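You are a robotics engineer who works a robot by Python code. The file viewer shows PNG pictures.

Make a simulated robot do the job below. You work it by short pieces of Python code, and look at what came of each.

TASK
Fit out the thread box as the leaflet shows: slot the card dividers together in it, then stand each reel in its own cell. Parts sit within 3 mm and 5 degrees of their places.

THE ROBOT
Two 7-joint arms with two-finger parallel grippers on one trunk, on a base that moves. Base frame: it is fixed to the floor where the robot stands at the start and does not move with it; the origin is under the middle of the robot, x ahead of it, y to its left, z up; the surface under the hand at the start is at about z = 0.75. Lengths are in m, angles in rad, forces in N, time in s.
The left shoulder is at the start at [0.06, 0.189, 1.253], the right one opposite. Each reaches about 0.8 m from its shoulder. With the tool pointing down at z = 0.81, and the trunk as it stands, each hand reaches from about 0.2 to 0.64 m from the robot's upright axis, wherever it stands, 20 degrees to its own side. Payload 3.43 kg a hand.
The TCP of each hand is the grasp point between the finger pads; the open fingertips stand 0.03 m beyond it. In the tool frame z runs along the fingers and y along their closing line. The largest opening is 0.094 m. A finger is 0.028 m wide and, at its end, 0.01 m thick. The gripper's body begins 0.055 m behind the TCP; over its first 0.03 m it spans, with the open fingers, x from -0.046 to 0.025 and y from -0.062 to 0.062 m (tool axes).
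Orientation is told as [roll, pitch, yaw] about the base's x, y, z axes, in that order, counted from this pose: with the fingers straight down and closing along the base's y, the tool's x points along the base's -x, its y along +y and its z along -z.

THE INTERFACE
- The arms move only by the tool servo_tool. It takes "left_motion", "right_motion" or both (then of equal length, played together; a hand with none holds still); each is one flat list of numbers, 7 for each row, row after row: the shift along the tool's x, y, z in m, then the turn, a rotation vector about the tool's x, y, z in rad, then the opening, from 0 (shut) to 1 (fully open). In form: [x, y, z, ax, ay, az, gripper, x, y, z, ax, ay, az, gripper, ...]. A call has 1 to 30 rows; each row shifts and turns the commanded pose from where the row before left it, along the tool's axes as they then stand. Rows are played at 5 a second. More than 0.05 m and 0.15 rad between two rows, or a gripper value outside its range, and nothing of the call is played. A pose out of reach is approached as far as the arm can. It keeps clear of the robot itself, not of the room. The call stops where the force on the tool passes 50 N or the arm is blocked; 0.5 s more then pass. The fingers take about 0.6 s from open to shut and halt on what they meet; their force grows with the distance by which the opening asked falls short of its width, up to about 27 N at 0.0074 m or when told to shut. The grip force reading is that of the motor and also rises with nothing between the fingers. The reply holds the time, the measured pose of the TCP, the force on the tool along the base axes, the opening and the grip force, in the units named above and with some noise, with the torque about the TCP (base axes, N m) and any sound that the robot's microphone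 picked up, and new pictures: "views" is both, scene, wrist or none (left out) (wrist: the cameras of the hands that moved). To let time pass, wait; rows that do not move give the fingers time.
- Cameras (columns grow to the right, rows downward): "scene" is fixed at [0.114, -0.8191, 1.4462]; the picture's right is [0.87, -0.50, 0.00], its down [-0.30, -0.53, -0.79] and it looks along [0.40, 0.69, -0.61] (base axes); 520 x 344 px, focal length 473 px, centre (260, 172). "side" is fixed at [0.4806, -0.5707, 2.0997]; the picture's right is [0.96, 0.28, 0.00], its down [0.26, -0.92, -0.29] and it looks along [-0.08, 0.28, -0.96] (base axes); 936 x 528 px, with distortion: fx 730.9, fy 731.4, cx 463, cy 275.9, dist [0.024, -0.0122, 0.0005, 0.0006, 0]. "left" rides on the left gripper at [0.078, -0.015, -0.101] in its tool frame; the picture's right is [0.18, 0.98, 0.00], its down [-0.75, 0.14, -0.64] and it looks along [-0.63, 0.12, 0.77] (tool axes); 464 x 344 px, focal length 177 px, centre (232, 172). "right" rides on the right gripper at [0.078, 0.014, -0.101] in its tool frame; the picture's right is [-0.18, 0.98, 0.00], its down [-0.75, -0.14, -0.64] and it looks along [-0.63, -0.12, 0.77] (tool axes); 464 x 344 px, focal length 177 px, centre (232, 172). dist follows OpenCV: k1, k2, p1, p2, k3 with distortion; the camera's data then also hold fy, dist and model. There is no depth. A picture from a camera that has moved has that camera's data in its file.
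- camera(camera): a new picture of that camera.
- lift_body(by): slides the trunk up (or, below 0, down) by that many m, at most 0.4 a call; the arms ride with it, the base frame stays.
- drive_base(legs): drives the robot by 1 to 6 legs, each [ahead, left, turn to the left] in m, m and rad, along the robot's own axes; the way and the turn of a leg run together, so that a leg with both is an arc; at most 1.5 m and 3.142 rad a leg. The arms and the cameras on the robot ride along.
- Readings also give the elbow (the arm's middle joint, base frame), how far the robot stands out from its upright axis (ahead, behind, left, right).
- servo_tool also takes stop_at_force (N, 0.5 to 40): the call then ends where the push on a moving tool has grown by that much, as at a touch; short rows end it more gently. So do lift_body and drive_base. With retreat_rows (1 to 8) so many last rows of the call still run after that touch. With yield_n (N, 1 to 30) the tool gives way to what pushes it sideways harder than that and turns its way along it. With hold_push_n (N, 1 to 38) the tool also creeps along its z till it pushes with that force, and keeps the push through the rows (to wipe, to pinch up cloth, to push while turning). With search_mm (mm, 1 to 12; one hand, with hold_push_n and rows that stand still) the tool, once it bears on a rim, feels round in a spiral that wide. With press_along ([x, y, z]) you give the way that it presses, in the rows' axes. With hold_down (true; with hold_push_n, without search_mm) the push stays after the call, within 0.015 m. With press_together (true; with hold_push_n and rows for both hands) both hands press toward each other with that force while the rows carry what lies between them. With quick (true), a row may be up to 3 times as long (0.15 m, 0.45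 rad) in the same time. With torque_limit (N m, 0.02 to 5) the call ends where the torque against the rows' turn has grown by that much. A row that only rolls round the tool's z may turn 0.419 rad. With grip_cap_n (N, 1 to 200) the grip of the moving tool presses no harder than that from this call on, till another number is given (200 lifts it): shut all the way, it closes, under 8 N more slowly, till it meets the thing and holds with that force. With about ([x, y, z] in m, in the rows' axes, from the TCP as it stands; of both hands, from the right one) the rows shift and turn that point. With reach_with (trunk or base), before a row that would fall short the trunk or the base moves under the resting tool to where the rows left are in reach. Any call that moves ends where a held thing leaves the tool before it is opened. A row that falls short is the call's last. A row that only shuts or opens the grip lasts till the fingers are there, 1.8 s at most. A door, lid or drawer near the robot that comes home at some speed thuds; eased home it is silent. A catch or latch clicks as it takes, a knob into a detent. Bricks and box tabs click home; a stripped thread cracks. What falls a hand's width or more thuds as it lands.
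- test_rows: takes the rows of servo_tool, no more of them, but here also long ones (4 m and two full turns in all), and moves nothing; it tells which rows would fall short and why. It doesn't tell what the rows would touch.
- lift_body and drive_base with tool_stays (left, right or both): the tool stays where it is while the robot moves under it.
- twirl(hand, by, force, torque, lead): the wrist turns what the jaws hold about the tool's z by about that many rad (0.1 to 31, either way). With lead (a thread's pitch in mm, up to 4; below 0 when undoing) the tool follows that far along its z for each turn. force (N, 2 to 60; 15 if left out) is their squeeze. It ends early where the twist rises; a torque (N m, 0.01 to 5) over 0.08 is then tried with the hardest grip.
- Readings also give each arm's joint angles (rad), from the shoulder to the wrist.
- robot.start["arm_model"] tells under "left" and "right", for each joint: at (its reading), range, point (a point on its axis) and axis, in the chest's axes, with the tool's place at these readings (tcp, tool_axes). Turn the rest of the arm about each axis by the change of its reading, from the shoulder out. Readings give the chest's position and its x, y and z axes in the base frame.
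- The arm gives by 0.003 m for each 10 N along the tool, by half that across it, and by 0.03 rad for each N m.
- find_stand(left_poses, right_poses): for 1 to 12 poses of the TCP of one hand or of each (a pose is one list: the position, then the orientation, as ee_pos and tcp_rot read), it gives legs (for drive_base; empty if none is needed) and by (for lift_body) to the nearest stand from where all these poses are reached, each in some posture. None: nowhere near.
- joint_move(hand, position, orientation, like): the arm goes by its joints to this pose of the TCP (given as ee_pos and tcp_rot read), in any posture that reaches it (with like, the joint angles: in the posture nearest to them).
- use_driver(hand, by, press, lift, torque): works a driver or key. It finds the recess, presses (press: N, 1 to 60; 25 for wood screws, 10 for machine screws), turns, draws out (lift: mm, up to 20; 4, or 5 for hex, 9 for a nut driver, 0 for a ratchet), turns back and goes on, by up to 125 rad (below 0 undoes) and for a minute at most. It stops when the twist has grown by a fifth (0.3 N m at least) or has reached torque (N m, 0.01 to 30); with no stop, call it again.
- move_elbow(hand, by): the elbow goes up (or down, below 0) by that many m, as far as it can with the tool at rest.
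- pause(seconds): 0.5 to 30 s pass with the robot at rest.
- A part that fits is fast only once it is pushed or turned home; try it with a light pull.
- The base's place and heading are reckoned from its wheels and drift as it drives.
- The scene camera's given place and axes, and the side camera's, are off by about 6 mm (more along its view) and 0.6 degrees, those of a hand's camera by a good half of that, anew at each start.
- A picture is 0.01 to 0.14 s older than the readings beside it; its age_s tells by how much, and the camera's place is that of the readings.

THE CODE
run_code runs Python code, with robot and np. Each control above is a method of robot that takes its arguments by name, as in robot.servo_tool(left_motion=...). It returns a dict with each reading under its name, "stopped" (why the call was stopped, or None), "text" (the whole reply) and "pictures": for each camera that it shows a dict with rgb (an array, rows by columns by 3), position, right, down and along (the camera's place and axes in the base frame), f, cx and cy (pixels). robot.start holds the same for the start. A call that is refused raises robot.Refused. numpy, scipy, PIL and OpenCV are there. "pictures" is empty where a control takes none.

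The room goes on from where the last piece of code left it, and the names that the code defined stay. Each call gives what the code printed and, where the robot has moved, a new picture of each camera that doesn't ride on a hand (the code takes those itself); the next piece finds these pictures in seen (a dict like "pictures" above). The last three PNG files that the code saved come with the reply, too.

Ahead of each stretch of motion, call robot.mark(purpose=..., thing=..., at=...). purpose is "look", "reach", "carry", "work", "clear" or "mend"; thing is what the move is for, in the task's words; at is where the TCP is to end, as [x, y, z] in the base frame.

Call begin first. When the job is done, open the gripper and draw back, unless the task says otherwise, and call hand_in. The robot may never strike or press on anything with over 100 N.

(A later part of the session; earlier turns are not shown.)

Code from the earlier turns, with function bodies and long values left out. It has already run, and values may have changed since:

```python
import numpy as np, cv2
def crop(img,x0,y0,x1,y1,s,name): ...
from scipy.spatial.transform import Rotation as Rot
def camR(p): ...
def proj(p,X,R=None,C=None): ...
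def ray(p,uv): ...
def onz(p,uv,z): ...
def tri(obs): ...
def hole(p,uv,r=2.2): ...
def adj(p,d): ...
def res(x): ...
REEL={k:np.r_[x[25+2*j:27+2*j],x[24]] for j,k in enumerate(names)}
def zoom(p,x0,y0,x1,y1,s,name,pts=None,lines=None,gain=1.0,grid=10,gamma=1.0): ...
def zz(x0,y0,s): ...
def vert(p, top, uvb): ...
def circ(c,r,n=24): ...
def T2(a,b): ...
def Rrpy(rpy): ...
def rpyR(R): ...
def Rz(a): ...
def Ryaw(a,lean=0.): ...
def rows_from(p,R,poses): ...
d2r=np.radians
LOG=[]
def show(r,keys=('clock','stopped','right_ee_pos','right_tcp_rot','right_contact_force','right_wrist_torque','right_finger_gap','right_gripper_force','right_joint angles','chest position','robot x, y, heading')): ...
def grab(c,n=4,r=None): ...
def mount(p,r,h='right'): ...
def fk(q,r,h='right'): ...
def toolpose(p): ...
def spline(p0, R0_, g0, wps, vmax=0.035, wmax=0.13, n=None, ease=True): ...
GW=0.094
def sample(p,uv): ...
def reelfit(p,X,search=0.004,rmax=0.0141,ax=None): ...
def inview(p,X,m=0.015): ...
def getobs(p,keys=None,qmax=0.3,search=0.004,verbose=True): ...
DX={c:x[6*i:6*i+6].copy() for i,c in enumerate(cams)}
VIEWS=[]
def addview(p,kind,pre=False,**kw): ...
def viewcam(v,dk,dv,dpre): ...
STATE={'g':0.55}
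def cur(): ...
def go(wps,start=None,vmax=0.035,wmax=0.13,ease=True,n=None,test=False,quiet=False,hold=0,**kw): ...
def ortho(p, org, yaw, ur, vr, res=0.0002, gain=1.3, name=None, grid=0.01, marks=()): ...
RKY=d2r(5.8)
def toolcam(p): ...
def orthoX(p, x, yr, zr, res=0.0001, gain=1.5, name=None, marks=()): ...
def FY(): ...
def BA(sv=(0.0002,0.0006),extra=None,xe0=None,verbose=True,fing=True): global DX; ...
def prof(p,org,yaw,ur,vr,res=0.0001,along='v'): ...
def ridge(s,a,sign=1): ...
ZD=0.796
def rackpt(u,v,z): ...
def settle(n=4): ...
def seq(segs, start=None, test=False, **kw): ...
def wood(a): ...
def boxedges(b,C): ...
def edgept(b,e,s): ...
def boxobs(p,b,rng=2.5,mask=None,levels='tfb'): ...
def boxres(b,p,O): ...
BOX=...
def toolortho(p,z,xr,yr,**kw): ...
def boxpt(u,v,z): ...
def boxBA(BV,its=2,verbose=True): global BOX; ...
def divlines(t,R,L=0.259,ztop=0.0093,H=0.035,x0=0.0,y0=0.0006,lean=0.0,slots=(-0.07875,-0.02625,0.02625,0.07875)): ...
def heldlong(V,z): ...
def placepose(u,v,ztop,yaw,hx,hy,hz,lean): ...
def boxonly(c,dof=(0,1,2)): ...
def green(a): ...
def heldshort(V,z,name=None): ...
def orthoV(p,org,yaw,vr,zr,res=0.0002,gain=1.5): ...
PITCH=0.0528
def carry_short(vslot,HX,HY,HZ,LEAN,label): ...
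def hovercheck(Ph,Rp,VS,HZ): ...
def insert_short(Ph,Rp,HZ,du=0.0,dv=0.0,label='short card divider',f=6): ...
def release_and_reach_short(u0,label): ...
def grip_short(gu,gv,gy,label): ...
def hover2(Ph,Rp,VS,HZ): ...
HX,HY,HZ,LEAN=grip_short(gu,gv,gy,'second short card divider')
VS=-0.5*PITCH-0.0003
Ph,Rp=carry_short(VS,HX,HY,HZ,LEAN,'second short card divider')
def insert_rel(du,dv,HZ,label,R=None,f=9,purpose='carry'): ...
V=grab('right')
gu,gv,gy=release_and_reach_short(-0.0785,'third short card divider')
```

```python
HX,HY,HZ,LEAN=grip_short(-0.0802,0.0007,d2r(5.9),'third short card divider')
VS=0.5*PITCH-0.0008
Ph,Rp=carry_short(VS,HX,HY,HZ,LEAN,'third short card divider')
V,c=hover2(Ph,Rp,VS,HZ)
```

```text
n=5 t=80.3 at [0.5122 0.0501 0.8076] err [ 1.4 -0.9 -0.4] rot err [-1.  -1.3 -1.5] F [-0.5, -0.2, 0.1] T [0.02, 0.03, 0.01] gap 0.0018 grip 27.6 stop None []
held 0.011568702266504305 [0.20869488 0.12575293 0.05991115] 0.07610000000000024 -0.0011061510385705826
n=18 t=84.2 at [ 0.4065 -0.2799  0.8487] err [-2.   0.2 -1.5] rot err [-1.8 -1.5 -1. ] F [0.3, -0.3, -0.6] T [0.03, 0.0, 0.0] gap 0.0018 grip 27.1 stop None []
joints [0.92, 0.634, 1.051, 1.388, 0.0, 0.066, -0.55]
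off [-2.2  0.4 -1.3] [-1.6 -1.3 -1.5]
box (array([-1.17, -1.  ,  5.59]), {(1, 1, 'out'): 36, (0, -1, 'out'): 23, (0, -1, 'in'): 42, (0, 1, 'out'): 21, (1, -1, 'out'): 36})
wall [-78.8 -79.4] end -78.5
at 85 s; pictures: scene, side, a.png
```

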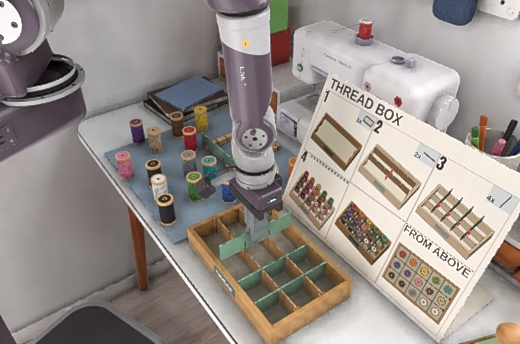

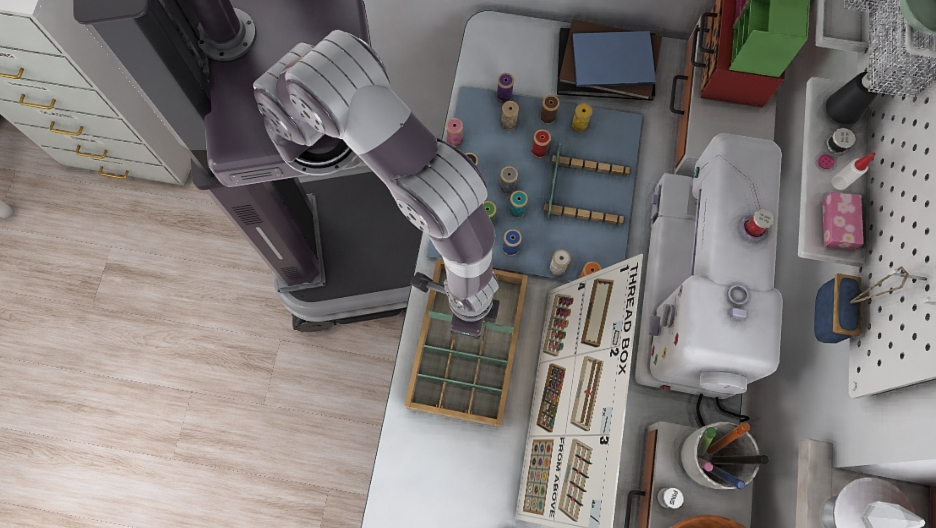

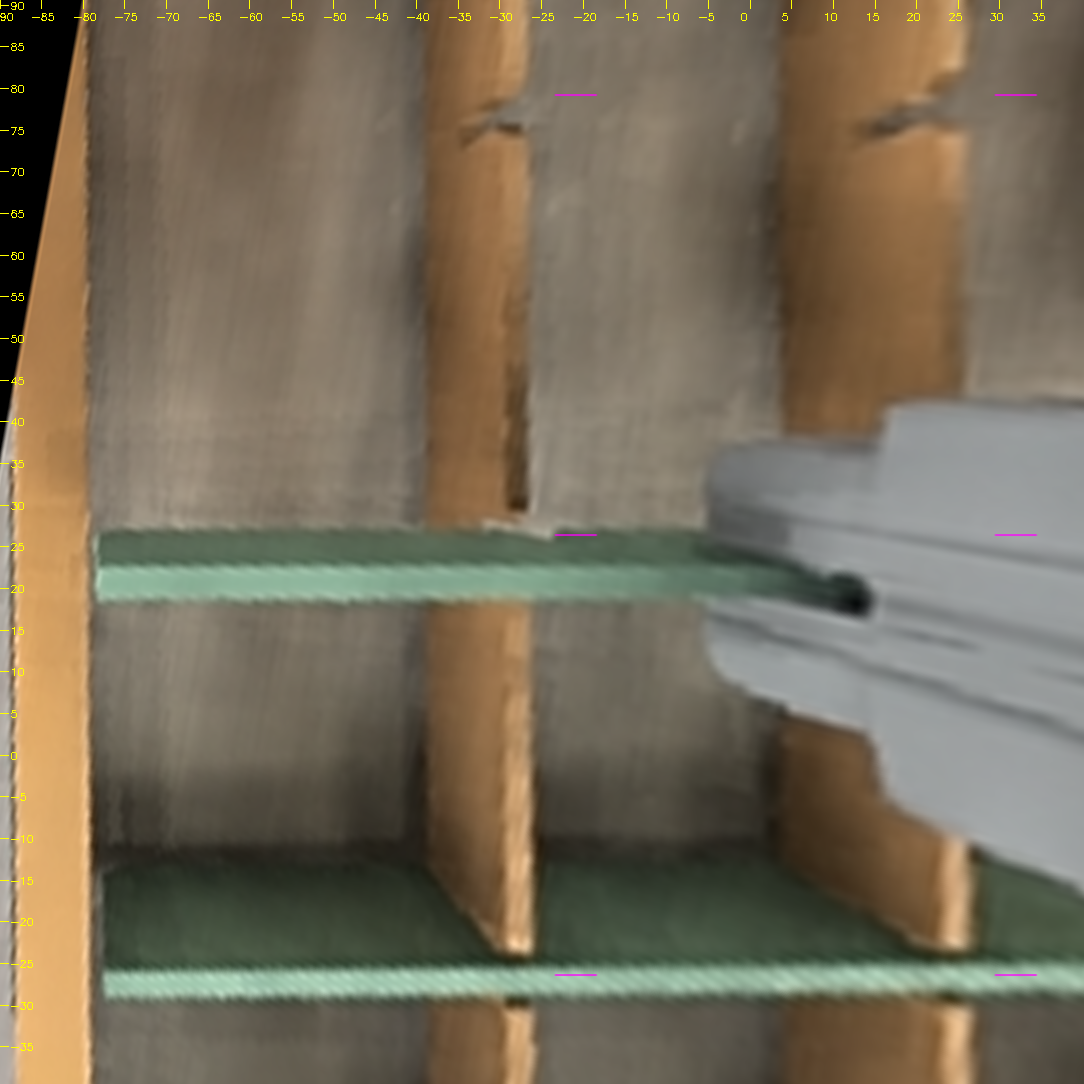

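```python
t,R=cur()
zt=insert_rel(0.0004,-0.0002,HZ,'third short card divider',R=Rz(0.004)@R)
V=grab('right'); zoom(V,0,0,464,260,2.5,'a.png',grid=20,gain=1.1)
```

```text
n=14 t=88.2 at [ 0.408  -0.2795  0.8089] err [1.2 0.3 5.3] rot err [ 0.5 -1.1 -6.4] F [-0.3, -0.1, 1.1] T [0.04, -0.03, -0.04] gap 0.0018 grip 27.1 stop stopped in row 14 (right hand): the force on the tool changed by as much as was asked; the commanded pose now lies on the row's line, as far along as the tool got []
top of divider 0.7973201514036995
at 88 s; pictures: scene, side, b.png, a.png
```

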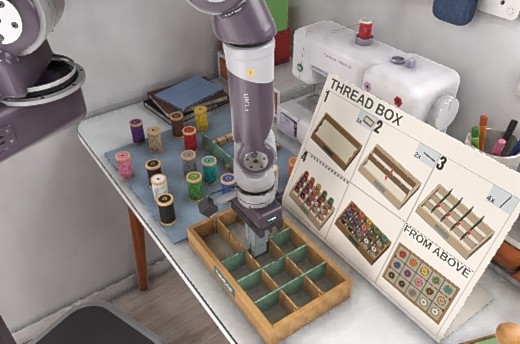

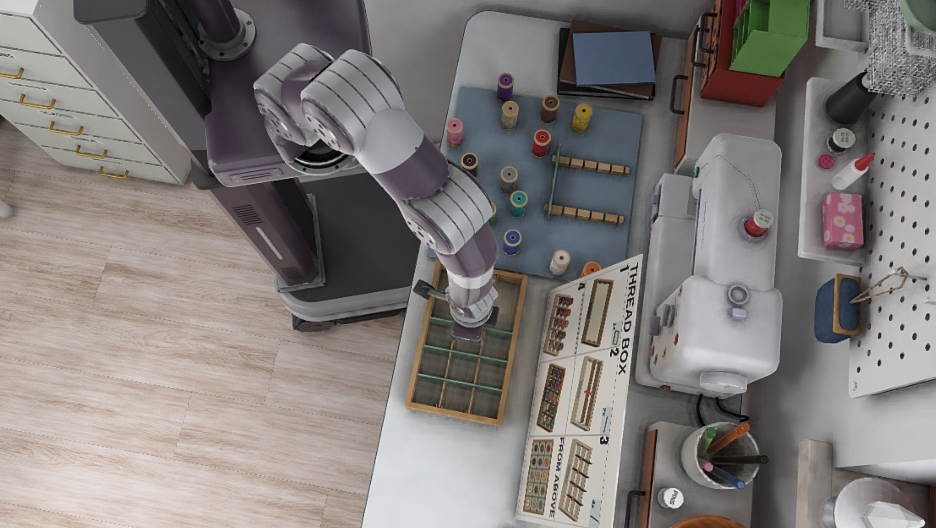

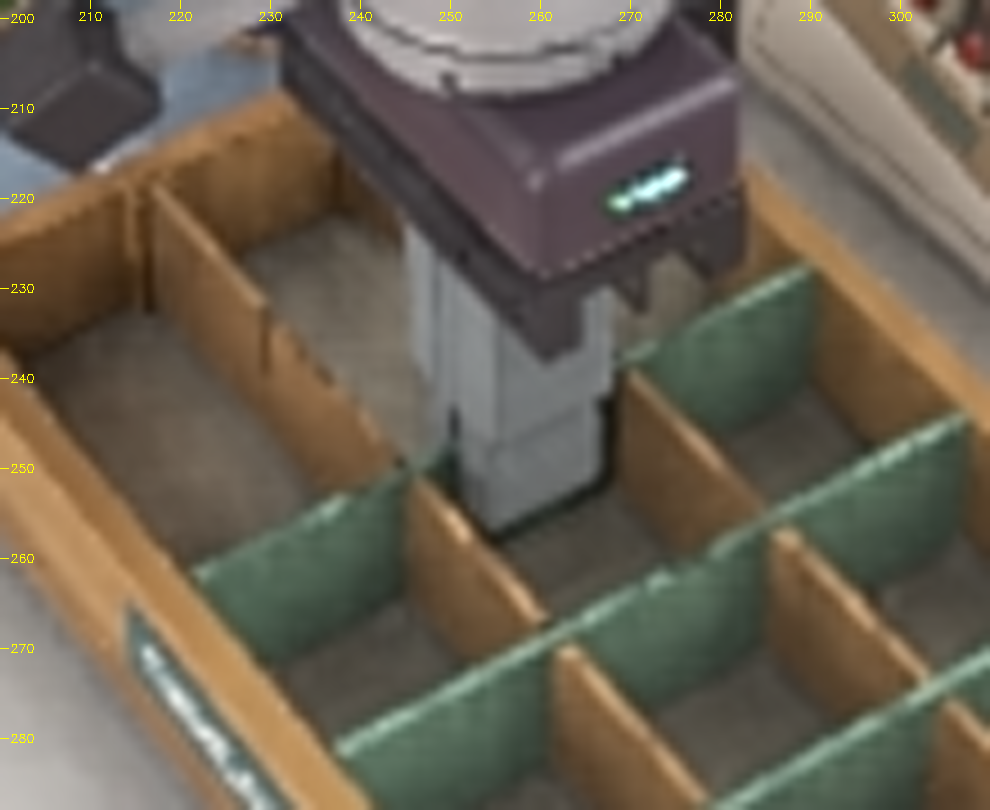

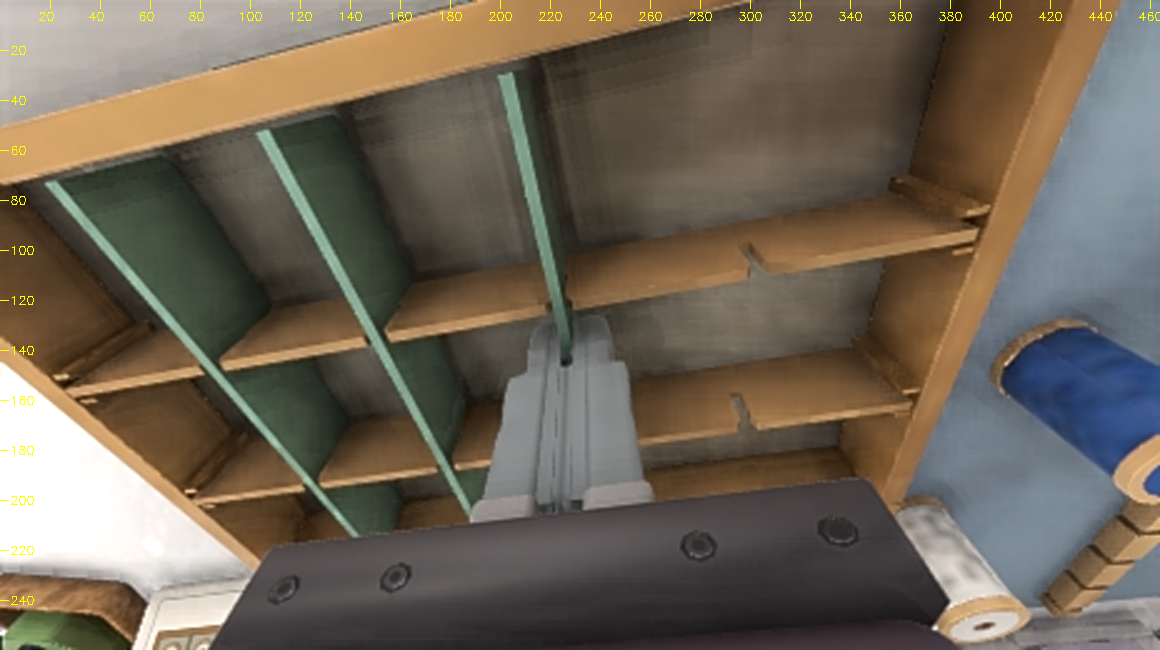

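```python
gu,gv,gy=release_and_reach_short(-0.106,'fourth short card divider')
```

```text
n=3 t=89.5 at [ 0.4074 -0.2807  0.8424] err [-0.6 -1.2  0.5] rot err [0.1 2.1 5.2] F [-0.4, 0.0, -0.7] T [-0.02, 0.03, -0.01] gap 0.0148 grip 0.1 stop None []
n=14 t=92.8 at [0.4858 0.0498 0.8384] err [0.7 1.6 0.4] rot err [ 2.1  3.1 -2.3] F [-0.3, 0.9, -0.7] T [0.01, -0.02, 0.02] gap 0.0148 grip 0.2 stop None []
u [   nan -107.7 -107.9] u0 nan yaw nan v 0.8
box side (array([0.01, 0.09, 1.31]), {(1, -1, 'in'): 22, (1, 1, 'out'): 35, (0, -1, 'out'): 60, (0, 1, 'out'): 57}) scene (array([0.44, 0.24, 1.31]), {(1, -1, 'in'): 14, (1, 1, 'out'): 36, (0, -1, 'in'): 53, (0, 1, 'out'): 59})
at 93 s; pictures: scene, side, a.png, b.png
```

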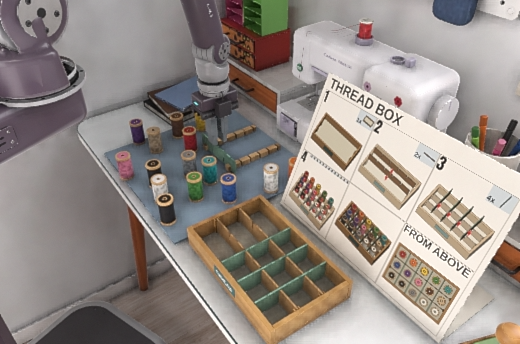

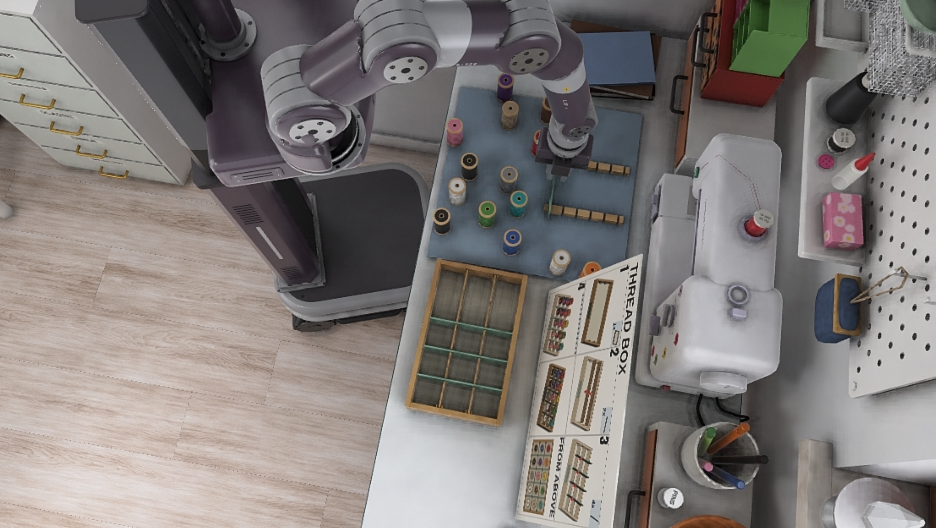

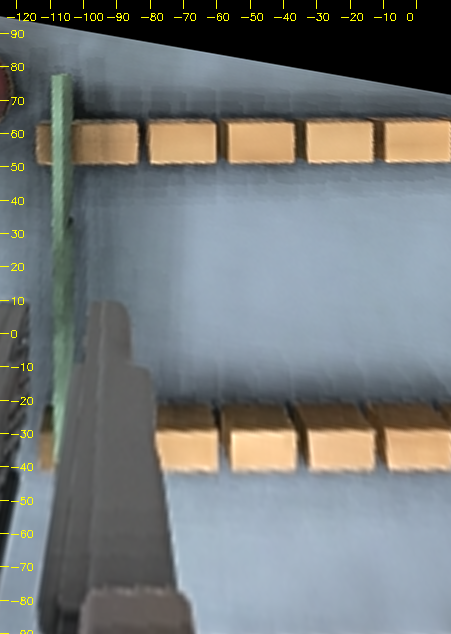

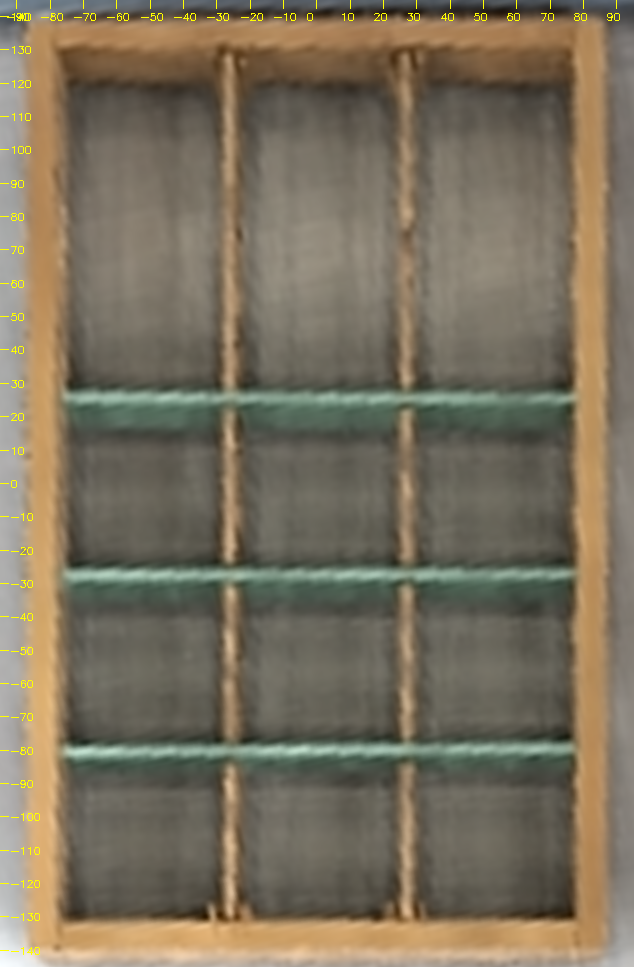

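```python
HX,HY,HZ,LEAN=grip_short(-0.1074,0.0008,d2r(6.1),'fourth short card divider')
VS=1.5*PITCH-0.0008
Ph,Rp=carry_short(VS,HX,HY,HZ,LEAN,'fourth short card divider')
V,c=hover2(Ph,Rp,VS,HZ)
```

```text
n=6 t=95.2 at [0.4844 0.0479 0.8077] err [ 0.7 -0.5 -0.3] rot err [-3.   2.9 -0.2] F [0.6, 0.6, 0.1] T [0.02, -0.01, -0.07] gap 0.002 grip 27.0 stop None []
held 0.01165750463536519 [0.06209207 0.12374731 0.05055832] 0.07700000000000026 -0.0027025631112209706
n=18 t=99.8 at [ 0.4065 -0.2279  0.8494] err [ 1.5 -0.5 -0.8] rot err [ 2.7 -9.3  0.6] F [0.1, 0.6, -0.5] T [-0.05, 0.01, 0.0] gap 0.002 grip 27.3 stop None []
joints [0.761, 0.625, 1.08, 1.442, -0.417, -0.017, 0.021]
off [ 1.5 -0.4 -0.8] [ 3.1 -9.5  0.6]
box (array([ 0.85, -0.09,  1.37]), {(1, 1, 'out'): 36, (0, -1, 'out'): 29, (0, 1, 'out'): 10, (1, -1, 'out'): 25})
wall [-77.2 -77.3] end -74.6
at 100 s; pictures: scene, side, a.png
```

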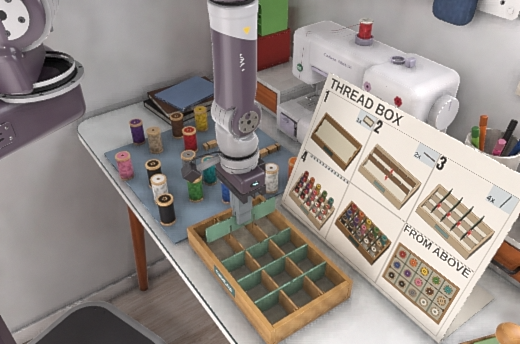

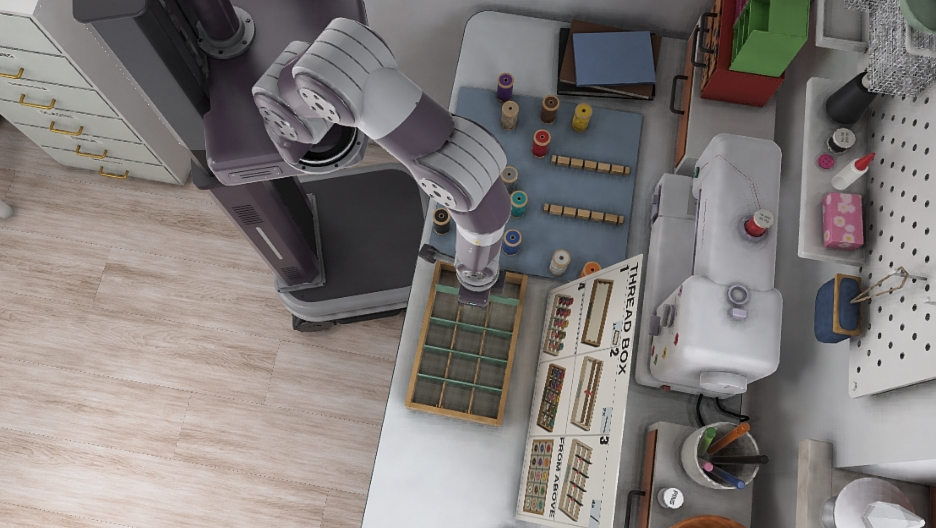

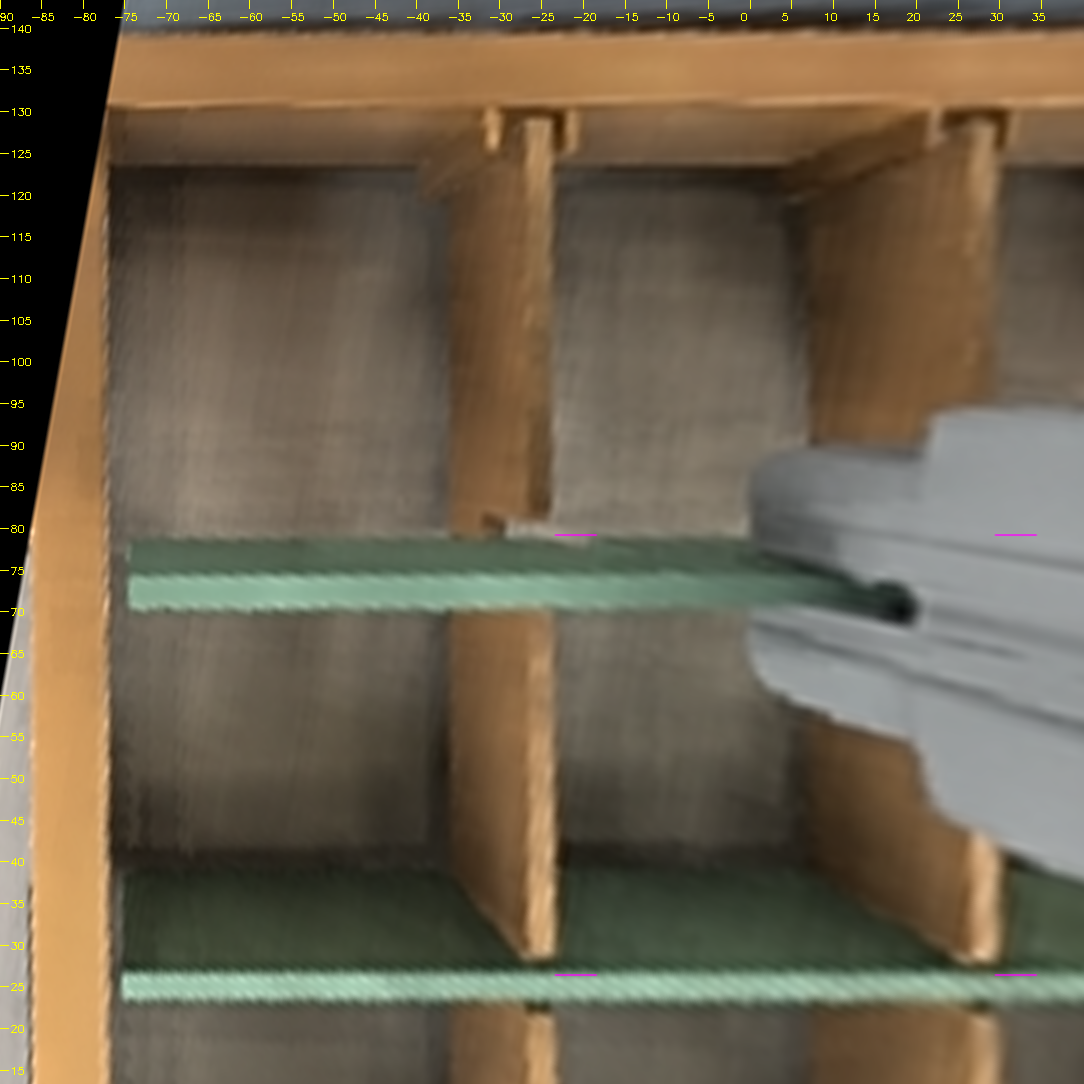

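```python
t,R=cur(); e=Rot.from_matrix(Rp@R.T).as_rotvec()
zt=insert_rel(-0.0010,0.0001,HZ,'fourth short card divider',R=Rot.from_rotvec(e*0.7).as_matrix()@R)
print(LOG[-1]['right_joint angles'])
V=grab('right'); zoom(V,0,0,464,260,2.5,'a.png',grid=20,gain=1.1)
```

```text
n=14 t=103.7 at [ 0.4049 -0.2269  0.8092] err [-0.5  0.9  5.5] rot err [-4.5  2.5  0.8] F [1.0, 1.7, 1.0] T [0.05, 0.06, 0.0] gap 0.002 grip 27.1 stop stopped in row 14 (right hand): the force on the tool changed by as much as was asked; the commanded pose now lies on the row's line, as far along as the tool got []
top of divider 0.7975089379494135
[0.757, 0.714, 1.206, 1.213, -0.407, 0.003, 0.016]
at 104 s; pictures: scene, side, b.png, a.png
```

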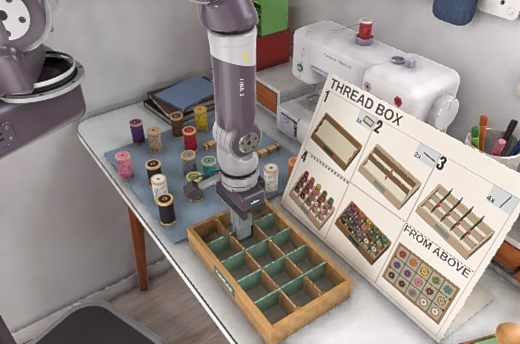

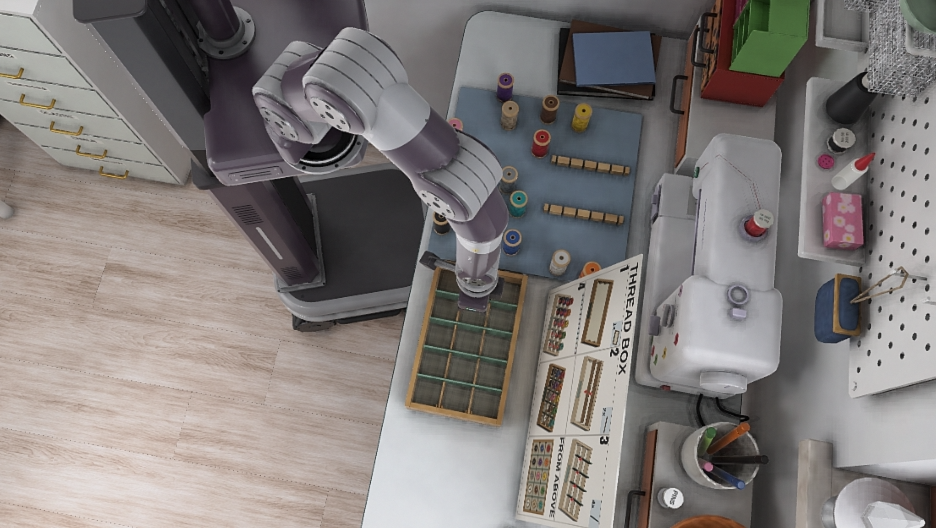

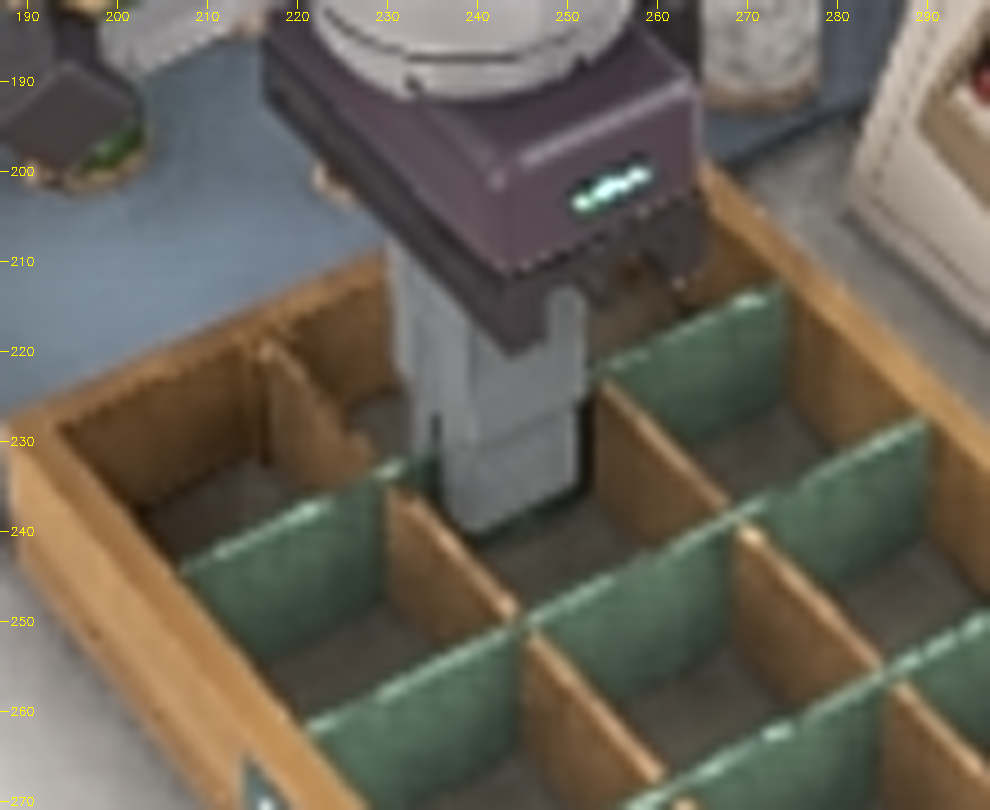

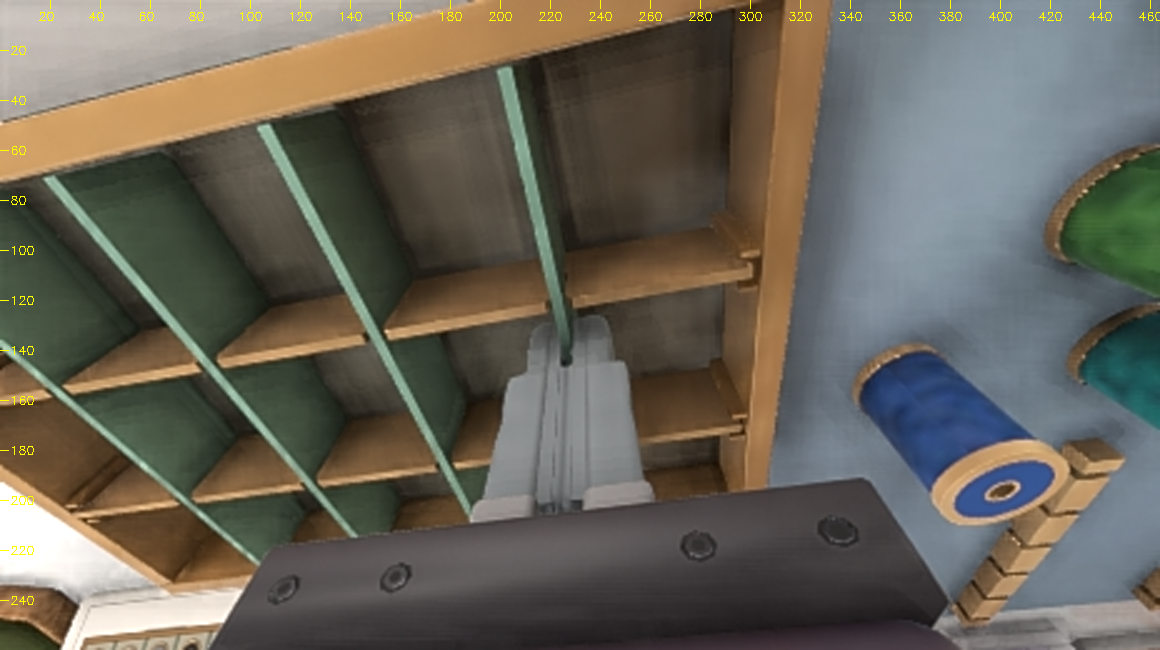

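```python
CELL={}
for j,row in enumerate([['red','orange','yellow','green','teal'],['blue','purple','pink','brown','beige'],['black2','black1','grey','white1','white2']]):
    for i,k in enumerate(row): CELL[k]=((1-j)*PITCH,(2-i)*PITCH)
ORDER=['white2','orange','teal','green','white1','beige','brown','yellow','pink','grey','purple','black1','red','blue','black2']
sd_,sc_=VIEWS[0]['cam'],VIEWS[1]['cam']
LTL=tri([(sd_,np.array([642.8,254])),(sc_,np.array([330.8,73]))]);LBL=tri([(sd_,np.array([549,290])),(sc_,np.array([280.8,203.5]))]);LBR=tri([(sd_,np.array([516,518])),(sc_,np.array([439,343]))])
print(LTL,LBL,LBR)
LEAF=np.array([LBL+a*(LTL-LBL)+b*(LBR-LBL) for a in np.linspace(0,1,60) for b in np.linspace(0,1,85)])
def boxdist(Pt,lo,hi):
    return np.linalg.norm(np.maximum(np.maximum(np.array(lo)-Pt,Pt-np.array(hi)),0),axis=1)
def handdist(Pw,t,R,gap):
    Pt=(Pw-t)@R; h=gap/2; d=[]
    for s_ in(-1,1):
        Q=Pt*[1,s_,1]
        d+=[boxdist(Q,(-.014,h,.002),(.014,h+.011,.03)),boxdist(Q,(-.015,h,-.055),(.015,h+.019,.002))]
    d+=[boxdist(Pt,(-.026,-.062,-.105),(.026,.062,-.055)),boxdist(Pt,(-.048,-.02,-.10),(0,.02,-.055)),boxdist(Pt,(0.02,-.012,-.145),(.11,.04,-.085))]
    rr=np.hypot(Pt[:,0],Pt[:,1]); d.append(np.hypot(np.maximum(rr-0.052,0),np.maximum(np.maximum(Pt[:,2]+0.10,-0.26-Pt[:,2]),0)))
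    return np.min(d)
def reelpts(X):
    a=np.linspace(0,2*np.pi,36,endpoint=False)
    return np.array([[X[0]+.0165*np.cos(q),X[1]+.0165*np.sin(q),X[2]-dz] for q in a for dz in(0,.01,.02,.03)])
def grasppose(X,yaw,lean=0.,depth=0.019):
    R=Ryaw(yaw,lean)
    # the middle of the pads' used part lies on the reel's axis, depth/2 under its top
    return X+[0,0,-depth/2]-R@np.array([0,FY(),0.03-depth/2]),R
left=list(ORDER)
for k in ORDER:
    left.remove(k); obs=np.vstack([reelpts(REEL[o]) for o in left]+[np.array([[9,9,9.]])]); out=[]
    for yw in(-85,-62,-40,-18,5,28,50):
        t,R=grasppose(REEL[k],d2r(yw)); out.append('%d:%d/%d'%(yw,min(handdist(obs,t,R,0.05),.099)*1e3,min(handdist(LEAF,t,R,0.05),.099)*1e3))
    print(k,out)
for yw in(-100,-85,-70,-55,-40):
    print('orange',yw,[(ln,int(handdist(LEAF,*grasppose(REEL['orange'],d2r(yw),d2r(ln),0.017),0.048)*1e3)) for ln in(-25,-20,-15,-10,0,15)])
print(Ryaw(d2r(-85),d2r(-20))[:,2])
```

```text
[ 0.64598504 -0.15120854  1.0317586 ] [ 0.53205359 -0.16228881  0.75399659] [ 0.57746523 -0.57873963  0.75430449]
white2 ['-85:6/19', '-62:8/12', '-40:19/16', '-18:30/12', '5:30/7', '28:19/0', '50:7/3']
orange ['-85:95/0', '-62:98/0', '-40:99/0', '-18:99/0', '5:99/0', '28:99/0', '50:97/0']
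teal ['-85:9/99', '-62:9/99', '-40:9/99', '-18:11/99', '5:0/99', '28:0/99', '50:0/99']
green ['-85:16/99', '-62:28/99', '-40:22/99', '-18:24/99', '5:22/99', '28:15/99', '50:15/99']
white1 ['-85:27/99', '-62:16/99', '-40:4/99', '-18:4/99', '5:4/99', '28:6/99', '50:18/99']
beige ['-85:20/99', '-62:22/99', '-40:21/99', '-18:14/99', '5:9/99', '28:9/99', '50:9/99']
brown ['-85:10/99', '-62:10/99', '-40:20/99', '-18:17/99', '5:19/99', '28:18/99', '50:14/99']
yellow ['-85:47/99', '-62:38/99', '-40:41/99', '-18:38/99', '5:46/99', '28:62/99', '50:73/99']
pink ['-85:37/99', '-62:49/99', '-40:48/99', '-18:36/99', '5:22/99', '28:20/99', '50:20/99']
grey ['-85:21/99', '-62:22/99', '-40:36/99', '-18:42/99', '5:41/99', '28:37/99', '50:24/99']
purple ['-85:90/99', '-62:99/99', '-40:99/99', '-18:98/99', '5:85/99', '28:80/99', '50:82/99']
black1 ['-85:88/99', '-62:75/99', '-40:65/99', '-18:64/99', '5:63/99', '28:66/99', '50:79/99']
red ['-85:99/99', '-62:99/99', '-40:99/99', '-18:99/99', '5:99/99', '28:99/99', '50:99/99']
blue ['-85:79/85', '-62:78/94', '-40:88/99', '-18:98/99', '5:96/91', '28:93/84', '50:81/84']
black2 ['-85:99/99', '-62:99/99', '-40:99/99', '-18:99/99', '5:99/99', '28:99/99', '50:99/99']
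orange -100 [(-25, 23), (-20, 15), (-15, 8), (-10, 0), (0, 0), (15, 0)]
orange -85 [(-25, 19), (-20, 14), (-15, 7), (-10, 0), (0, 0), (15, 0)]
orange -70 [(-25, 15), (-20, 11), (-15, 4), (-10, 0), (0, 0), (15, 0)]
orange -55 [(-25, 7), (-20, 6), (-15, 2), (-10, 0), (0, 0), (15, 0)]
orange -40 [(-25, 2), (-20, 1), (-15, 0), (-10, 0), (0, 0), (15, 0)]
[ 0.02980902 -0.34071865 -0.93969262]
at 104 s; pictures: none, as the robot has not moved
```

```python
ZR=REEL['white2'][2]; HR=0.061; PLACED={}; ZB=[0.8240]
def fixedcams(n=5): return {k_:adj(grab(k_,n),DX[k_]) for k_ in('side','scene')}
def survey(keys,S=None,verbose=True):
    S=S or fixedcams(); out={}
    for k in keys:
        rs=[]
        for cn in('side','scene'):
            uv,q,Xn=reelfit(S[cn],REEL[k],search=0.002)
            if q<(0.15 if cn=='side' else 0.27) and np.linalg.norm(Xn-REEL[k])<0.004: rs.append((cn,Xn))
        out[k]=rs
    if verbose: print('survey',{k:[(cn[:2],round(float(np.linalg.norm(X-REEL[k])*1e3),1)) for cn,X in rs] for k,rs in out.items()})
    return out
def pathcheck(poses,skip,held=None,gap=None):
    obs=np.vstack([reelpts(X) for k,X in REEL.items() if k not in skip]); dm=[9,9,9]
    others=np.array([X for k,X in REEL.items() if k not in skip])
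    for a,b in zip(poses[:-1],poses[1:]):
        for f in(0.33,0.66,1):
            t=a[0]+(b[0]-a[0])*f; R=b[1]; g=gap or b[2]*GW
            dm[0]=min(dm[0],handdist(obs,t,R,g)); dm[1]=min(dm[1],handdist(LEAF,t,R,g))
            if held is not None:
                X=t+R@held; dxy=np.maximum(np.hypot(*(others-X)[:,:2].T)-0.033,0); dz=np.maximum(X[2]-HR-others[:,2],0)
                dm[2]=min(dm[2],np.hypot(dxy,dz).min())
    print('clearance mm: hand-reels %.0f hand-leaflet %.0f held-reels %.0f'%tuple(min(d,.999)*1e3 for d in dm))
    assert dm[0]>0.003 and dm[1]>0.008 and dm[2]>0.008
def mixR(Ra,Rb,f):
    return Ra@Rot.from_rotvec(Rot.from_matrix(Ra.T@Rb).as_rotvec()*f).as_matrix()
def clear(thing,g,up=0.028):
    t,R=cur()
    robot.mark(purpose='clear',thing=thing,at=(t+[0,0,up]).round(4).tolist())
    return seq([('g',g),('m',[(t+[0,0,up],R,g)],dict(n=2,ease=False))])
PK={}
def reach(k,yaw,lean=0,depth=0.019,g=0.53,via=None):
    t,R=cur(); G,Rg=grasppose(REEL[k],d2r(yaw),d2r(lean),depth); H=G+[0,0,0.031+(0.006 if lean else 0)]
    PK.update(k=k,yaw=yaw,lean=lean,depth=depth,g=g)
    robot.mark(purpose='reach',thing=k.rstrip('12')+' reel',at=G.round(4).tolist())
    d=H-t; d[2]=0; L=np.linalg.norm(d); e=d/L; zc=max(0.888,H[2]+0.02); g0=STATE['g']
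    w=[(np.r_[(t+e*min(0.02,L*.15))[:2],max(t[2]+0.012,zc-0.010)],mixR(R,Rg,0.08),g0),(np.r_[(t+d*0.5)[:2] if via is None else via,zc+0.002],mixR(R,Rg,0.6),(g0+g)/2),(np.r_[(H-e*min(0.018,L*.15))[:2],zc-0.007],mixR(R,Rg,0.97),g),(H,Rg,g)]
    pathcheck([(t,R,g0)]+spline(t,R,g0,w,vmax=0.042),skip=())
    r=seq([('m',w,dict(vmax=0.042))],test=True)
    V=grab('right',3); c=adj(V,DX['right']); uv,q,Xn=reelfit(c,REEL[k],search=0.005)
    print(k,'seen at',((Xn-REEL[k])*1e3).round(1),'q',round(q,2),'joints',r['right_joint angles'])
    zoom(c,80,20,380,230,3,'a.png',grid=20,gain=1.15,lines=circ(Xn,0.0165))
    PK.update(X=Xn,q=q); return q<0.2 and np.linalg.norm(Xn-REEL[k])<0.005
clear('fourth short card divider',0.16,0.033)
ok=reach('white2',-40)
S=fixedcams(); survey(ORDER,S)
ortho(S['side'],np.r_[BOX[:2],0.797],BOX[2],(-0.095,0.095),(-0.145,0.145),res=0.0003,name='b.png',gain=1.3,marks=[(uu,vv,0.002) for uu in(-0.0264,0.0264) for vv in np.array([-1.5,-.5,.5,1.5])*PITCH]);
```

```text
n=3 t=105.0 at [ 0.4037 -0.2284  0.8424] err [-1.2 -1.5  0.2] rot err [ 0.3  0.1 -0.6] F [0.1, 0.1, 0.2] T [0.0, -0.04, 0.01] gap 0.015 grip 0.0 stop None []
clearance mm: hand-reels 15 hand-leaflet 25 held-reels 999
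n=9 t=107.3 at [ 0.5343 -0.116   0.8601] err [-1.1 -0.3 -1.4] rot err [ 3.4  0.2 -1. ] F [0.4, -0.2, -1.1] T [0.01, 0.0, 0.01] gap 0.0498 grip 0.1 stop None []
white2 seen at [-0.5 -0.5  0. ] q 0.01 joints [0.384, 1.121, 0.243, 1.564, 0.017, 0.215, 0.749]
survey {'white2': [], 'orange': [], 'teal': [('si', 0.2), ('sc', 0.4)], 'green': [('si', 0.3), ('sc', 0.3)], 'white1': [('si', 0.4), ('sc', 0.2)], 'beige': [('sc', 0.1)], 'brown': [('sc', 0.3)], 'yellow': [('sc', 0.4)], 'pink': [('sc', 0.2)], 'grey': [('si', 0.2), ('sc', 0.8)], 'purple': [], 'black1': [('si', 0.1), ('sc', 0.4)], 'red': [('sc', 0.3)], 'blue': [('si', 0.3), ('sc', 0.2)], 'black2': [('si', 0.2), ('sc', 0.3)]}
at 107 s; pictures: scene, side, a.png, b.png
```

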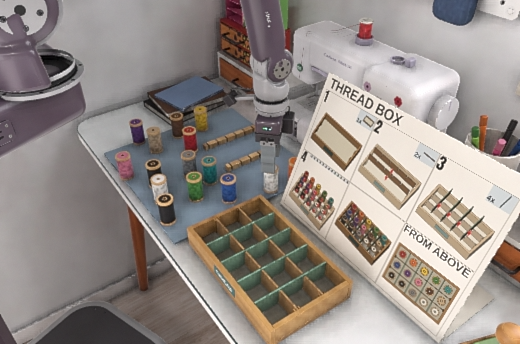

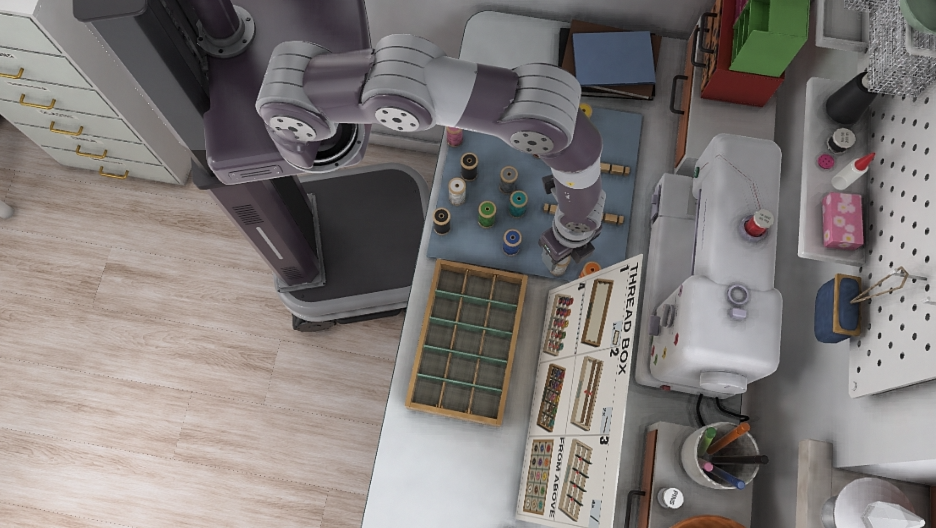

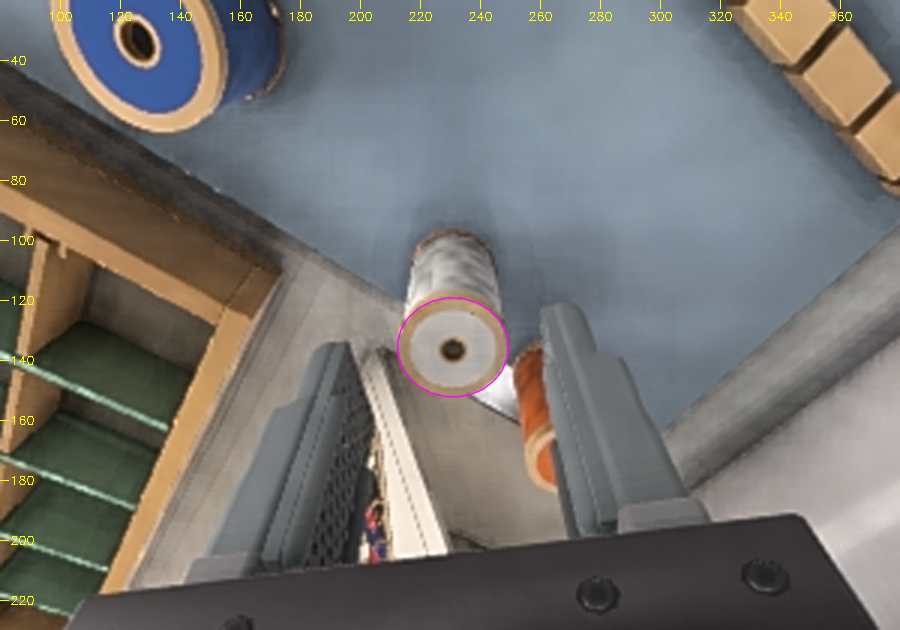

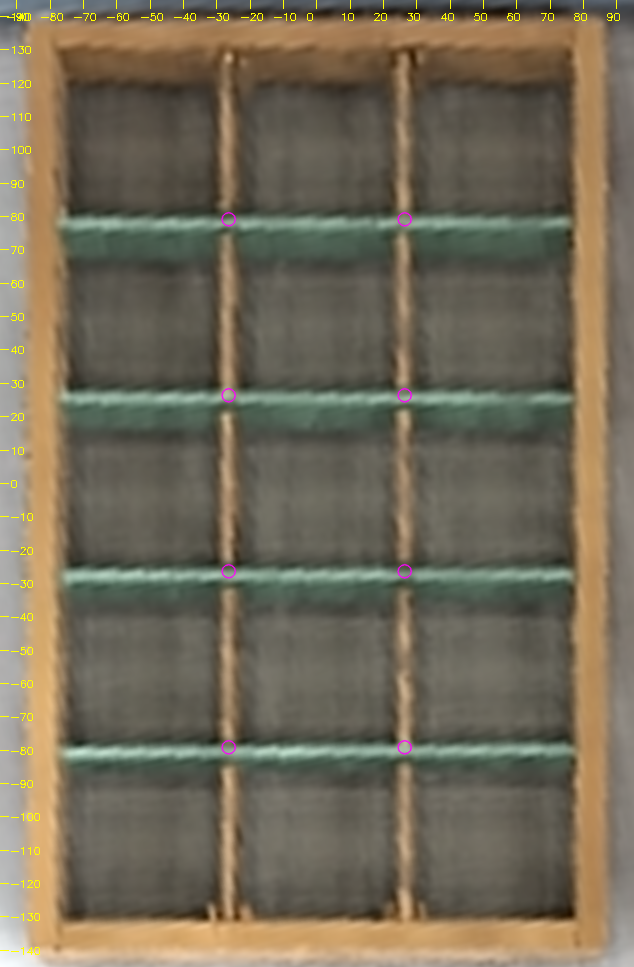

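```python
GC=0.26
def grip():
    k=PK['k']; G,Rg=grasppose(PK['X'],d2r(PK['yaw']),d2r(PK['lean']),PK['depth'])
    robot.mark(purpose='reach',thing=k.rstrip('12')+' reel',at=G.round(4).tolist())
    r=seq([('m',[(G,Rg,PK['g']-0.04)],dict(n=3,ease=False)),('h',1),('g',GC)])
    V=grab('right',3); c=adj(V,DX['right']); t,R=toolpose(V)
    uv,q,Xn=reelfit(c,PK['X'],search=0.003,rmax=0.0131)
    PK['held']=R.T@(Xn-t); PK['Rrel']=Rz(-rpyR(R)[2])@R
    print('held',(PK['held']*1e3).round(1),'q',round(q,2),'moved',((Xn-PK['X'])*1e3).round(1),'tilt',(rpyR(R)[:2]*1e3).round(1))
    zoom(c,150,60,310,200,5,'a.png',grid=20,gain=1.15,lines=circ(Xn,0.0165))
    return q<0.2 and 0.027<r['right_finger_gap']<0.035
print(grip())
```

```text
n=5 t=108.8 at [ 0.5354 -0.1148  0.8313] err [0.4 1.4 0.8] rot err [4.1 3.8 0.8] F [0.6, -0.4, 0.0] T [-0.01, -0.02, 0.0] gap 0.0318 grip 18.4 stop None []
held [-0.7  0.2 11.8] q 0.11 moved [0.8 1.  0. ] tilt [0.7 5.6]
True
at 109 s; pictures: scene, side, a.png
```

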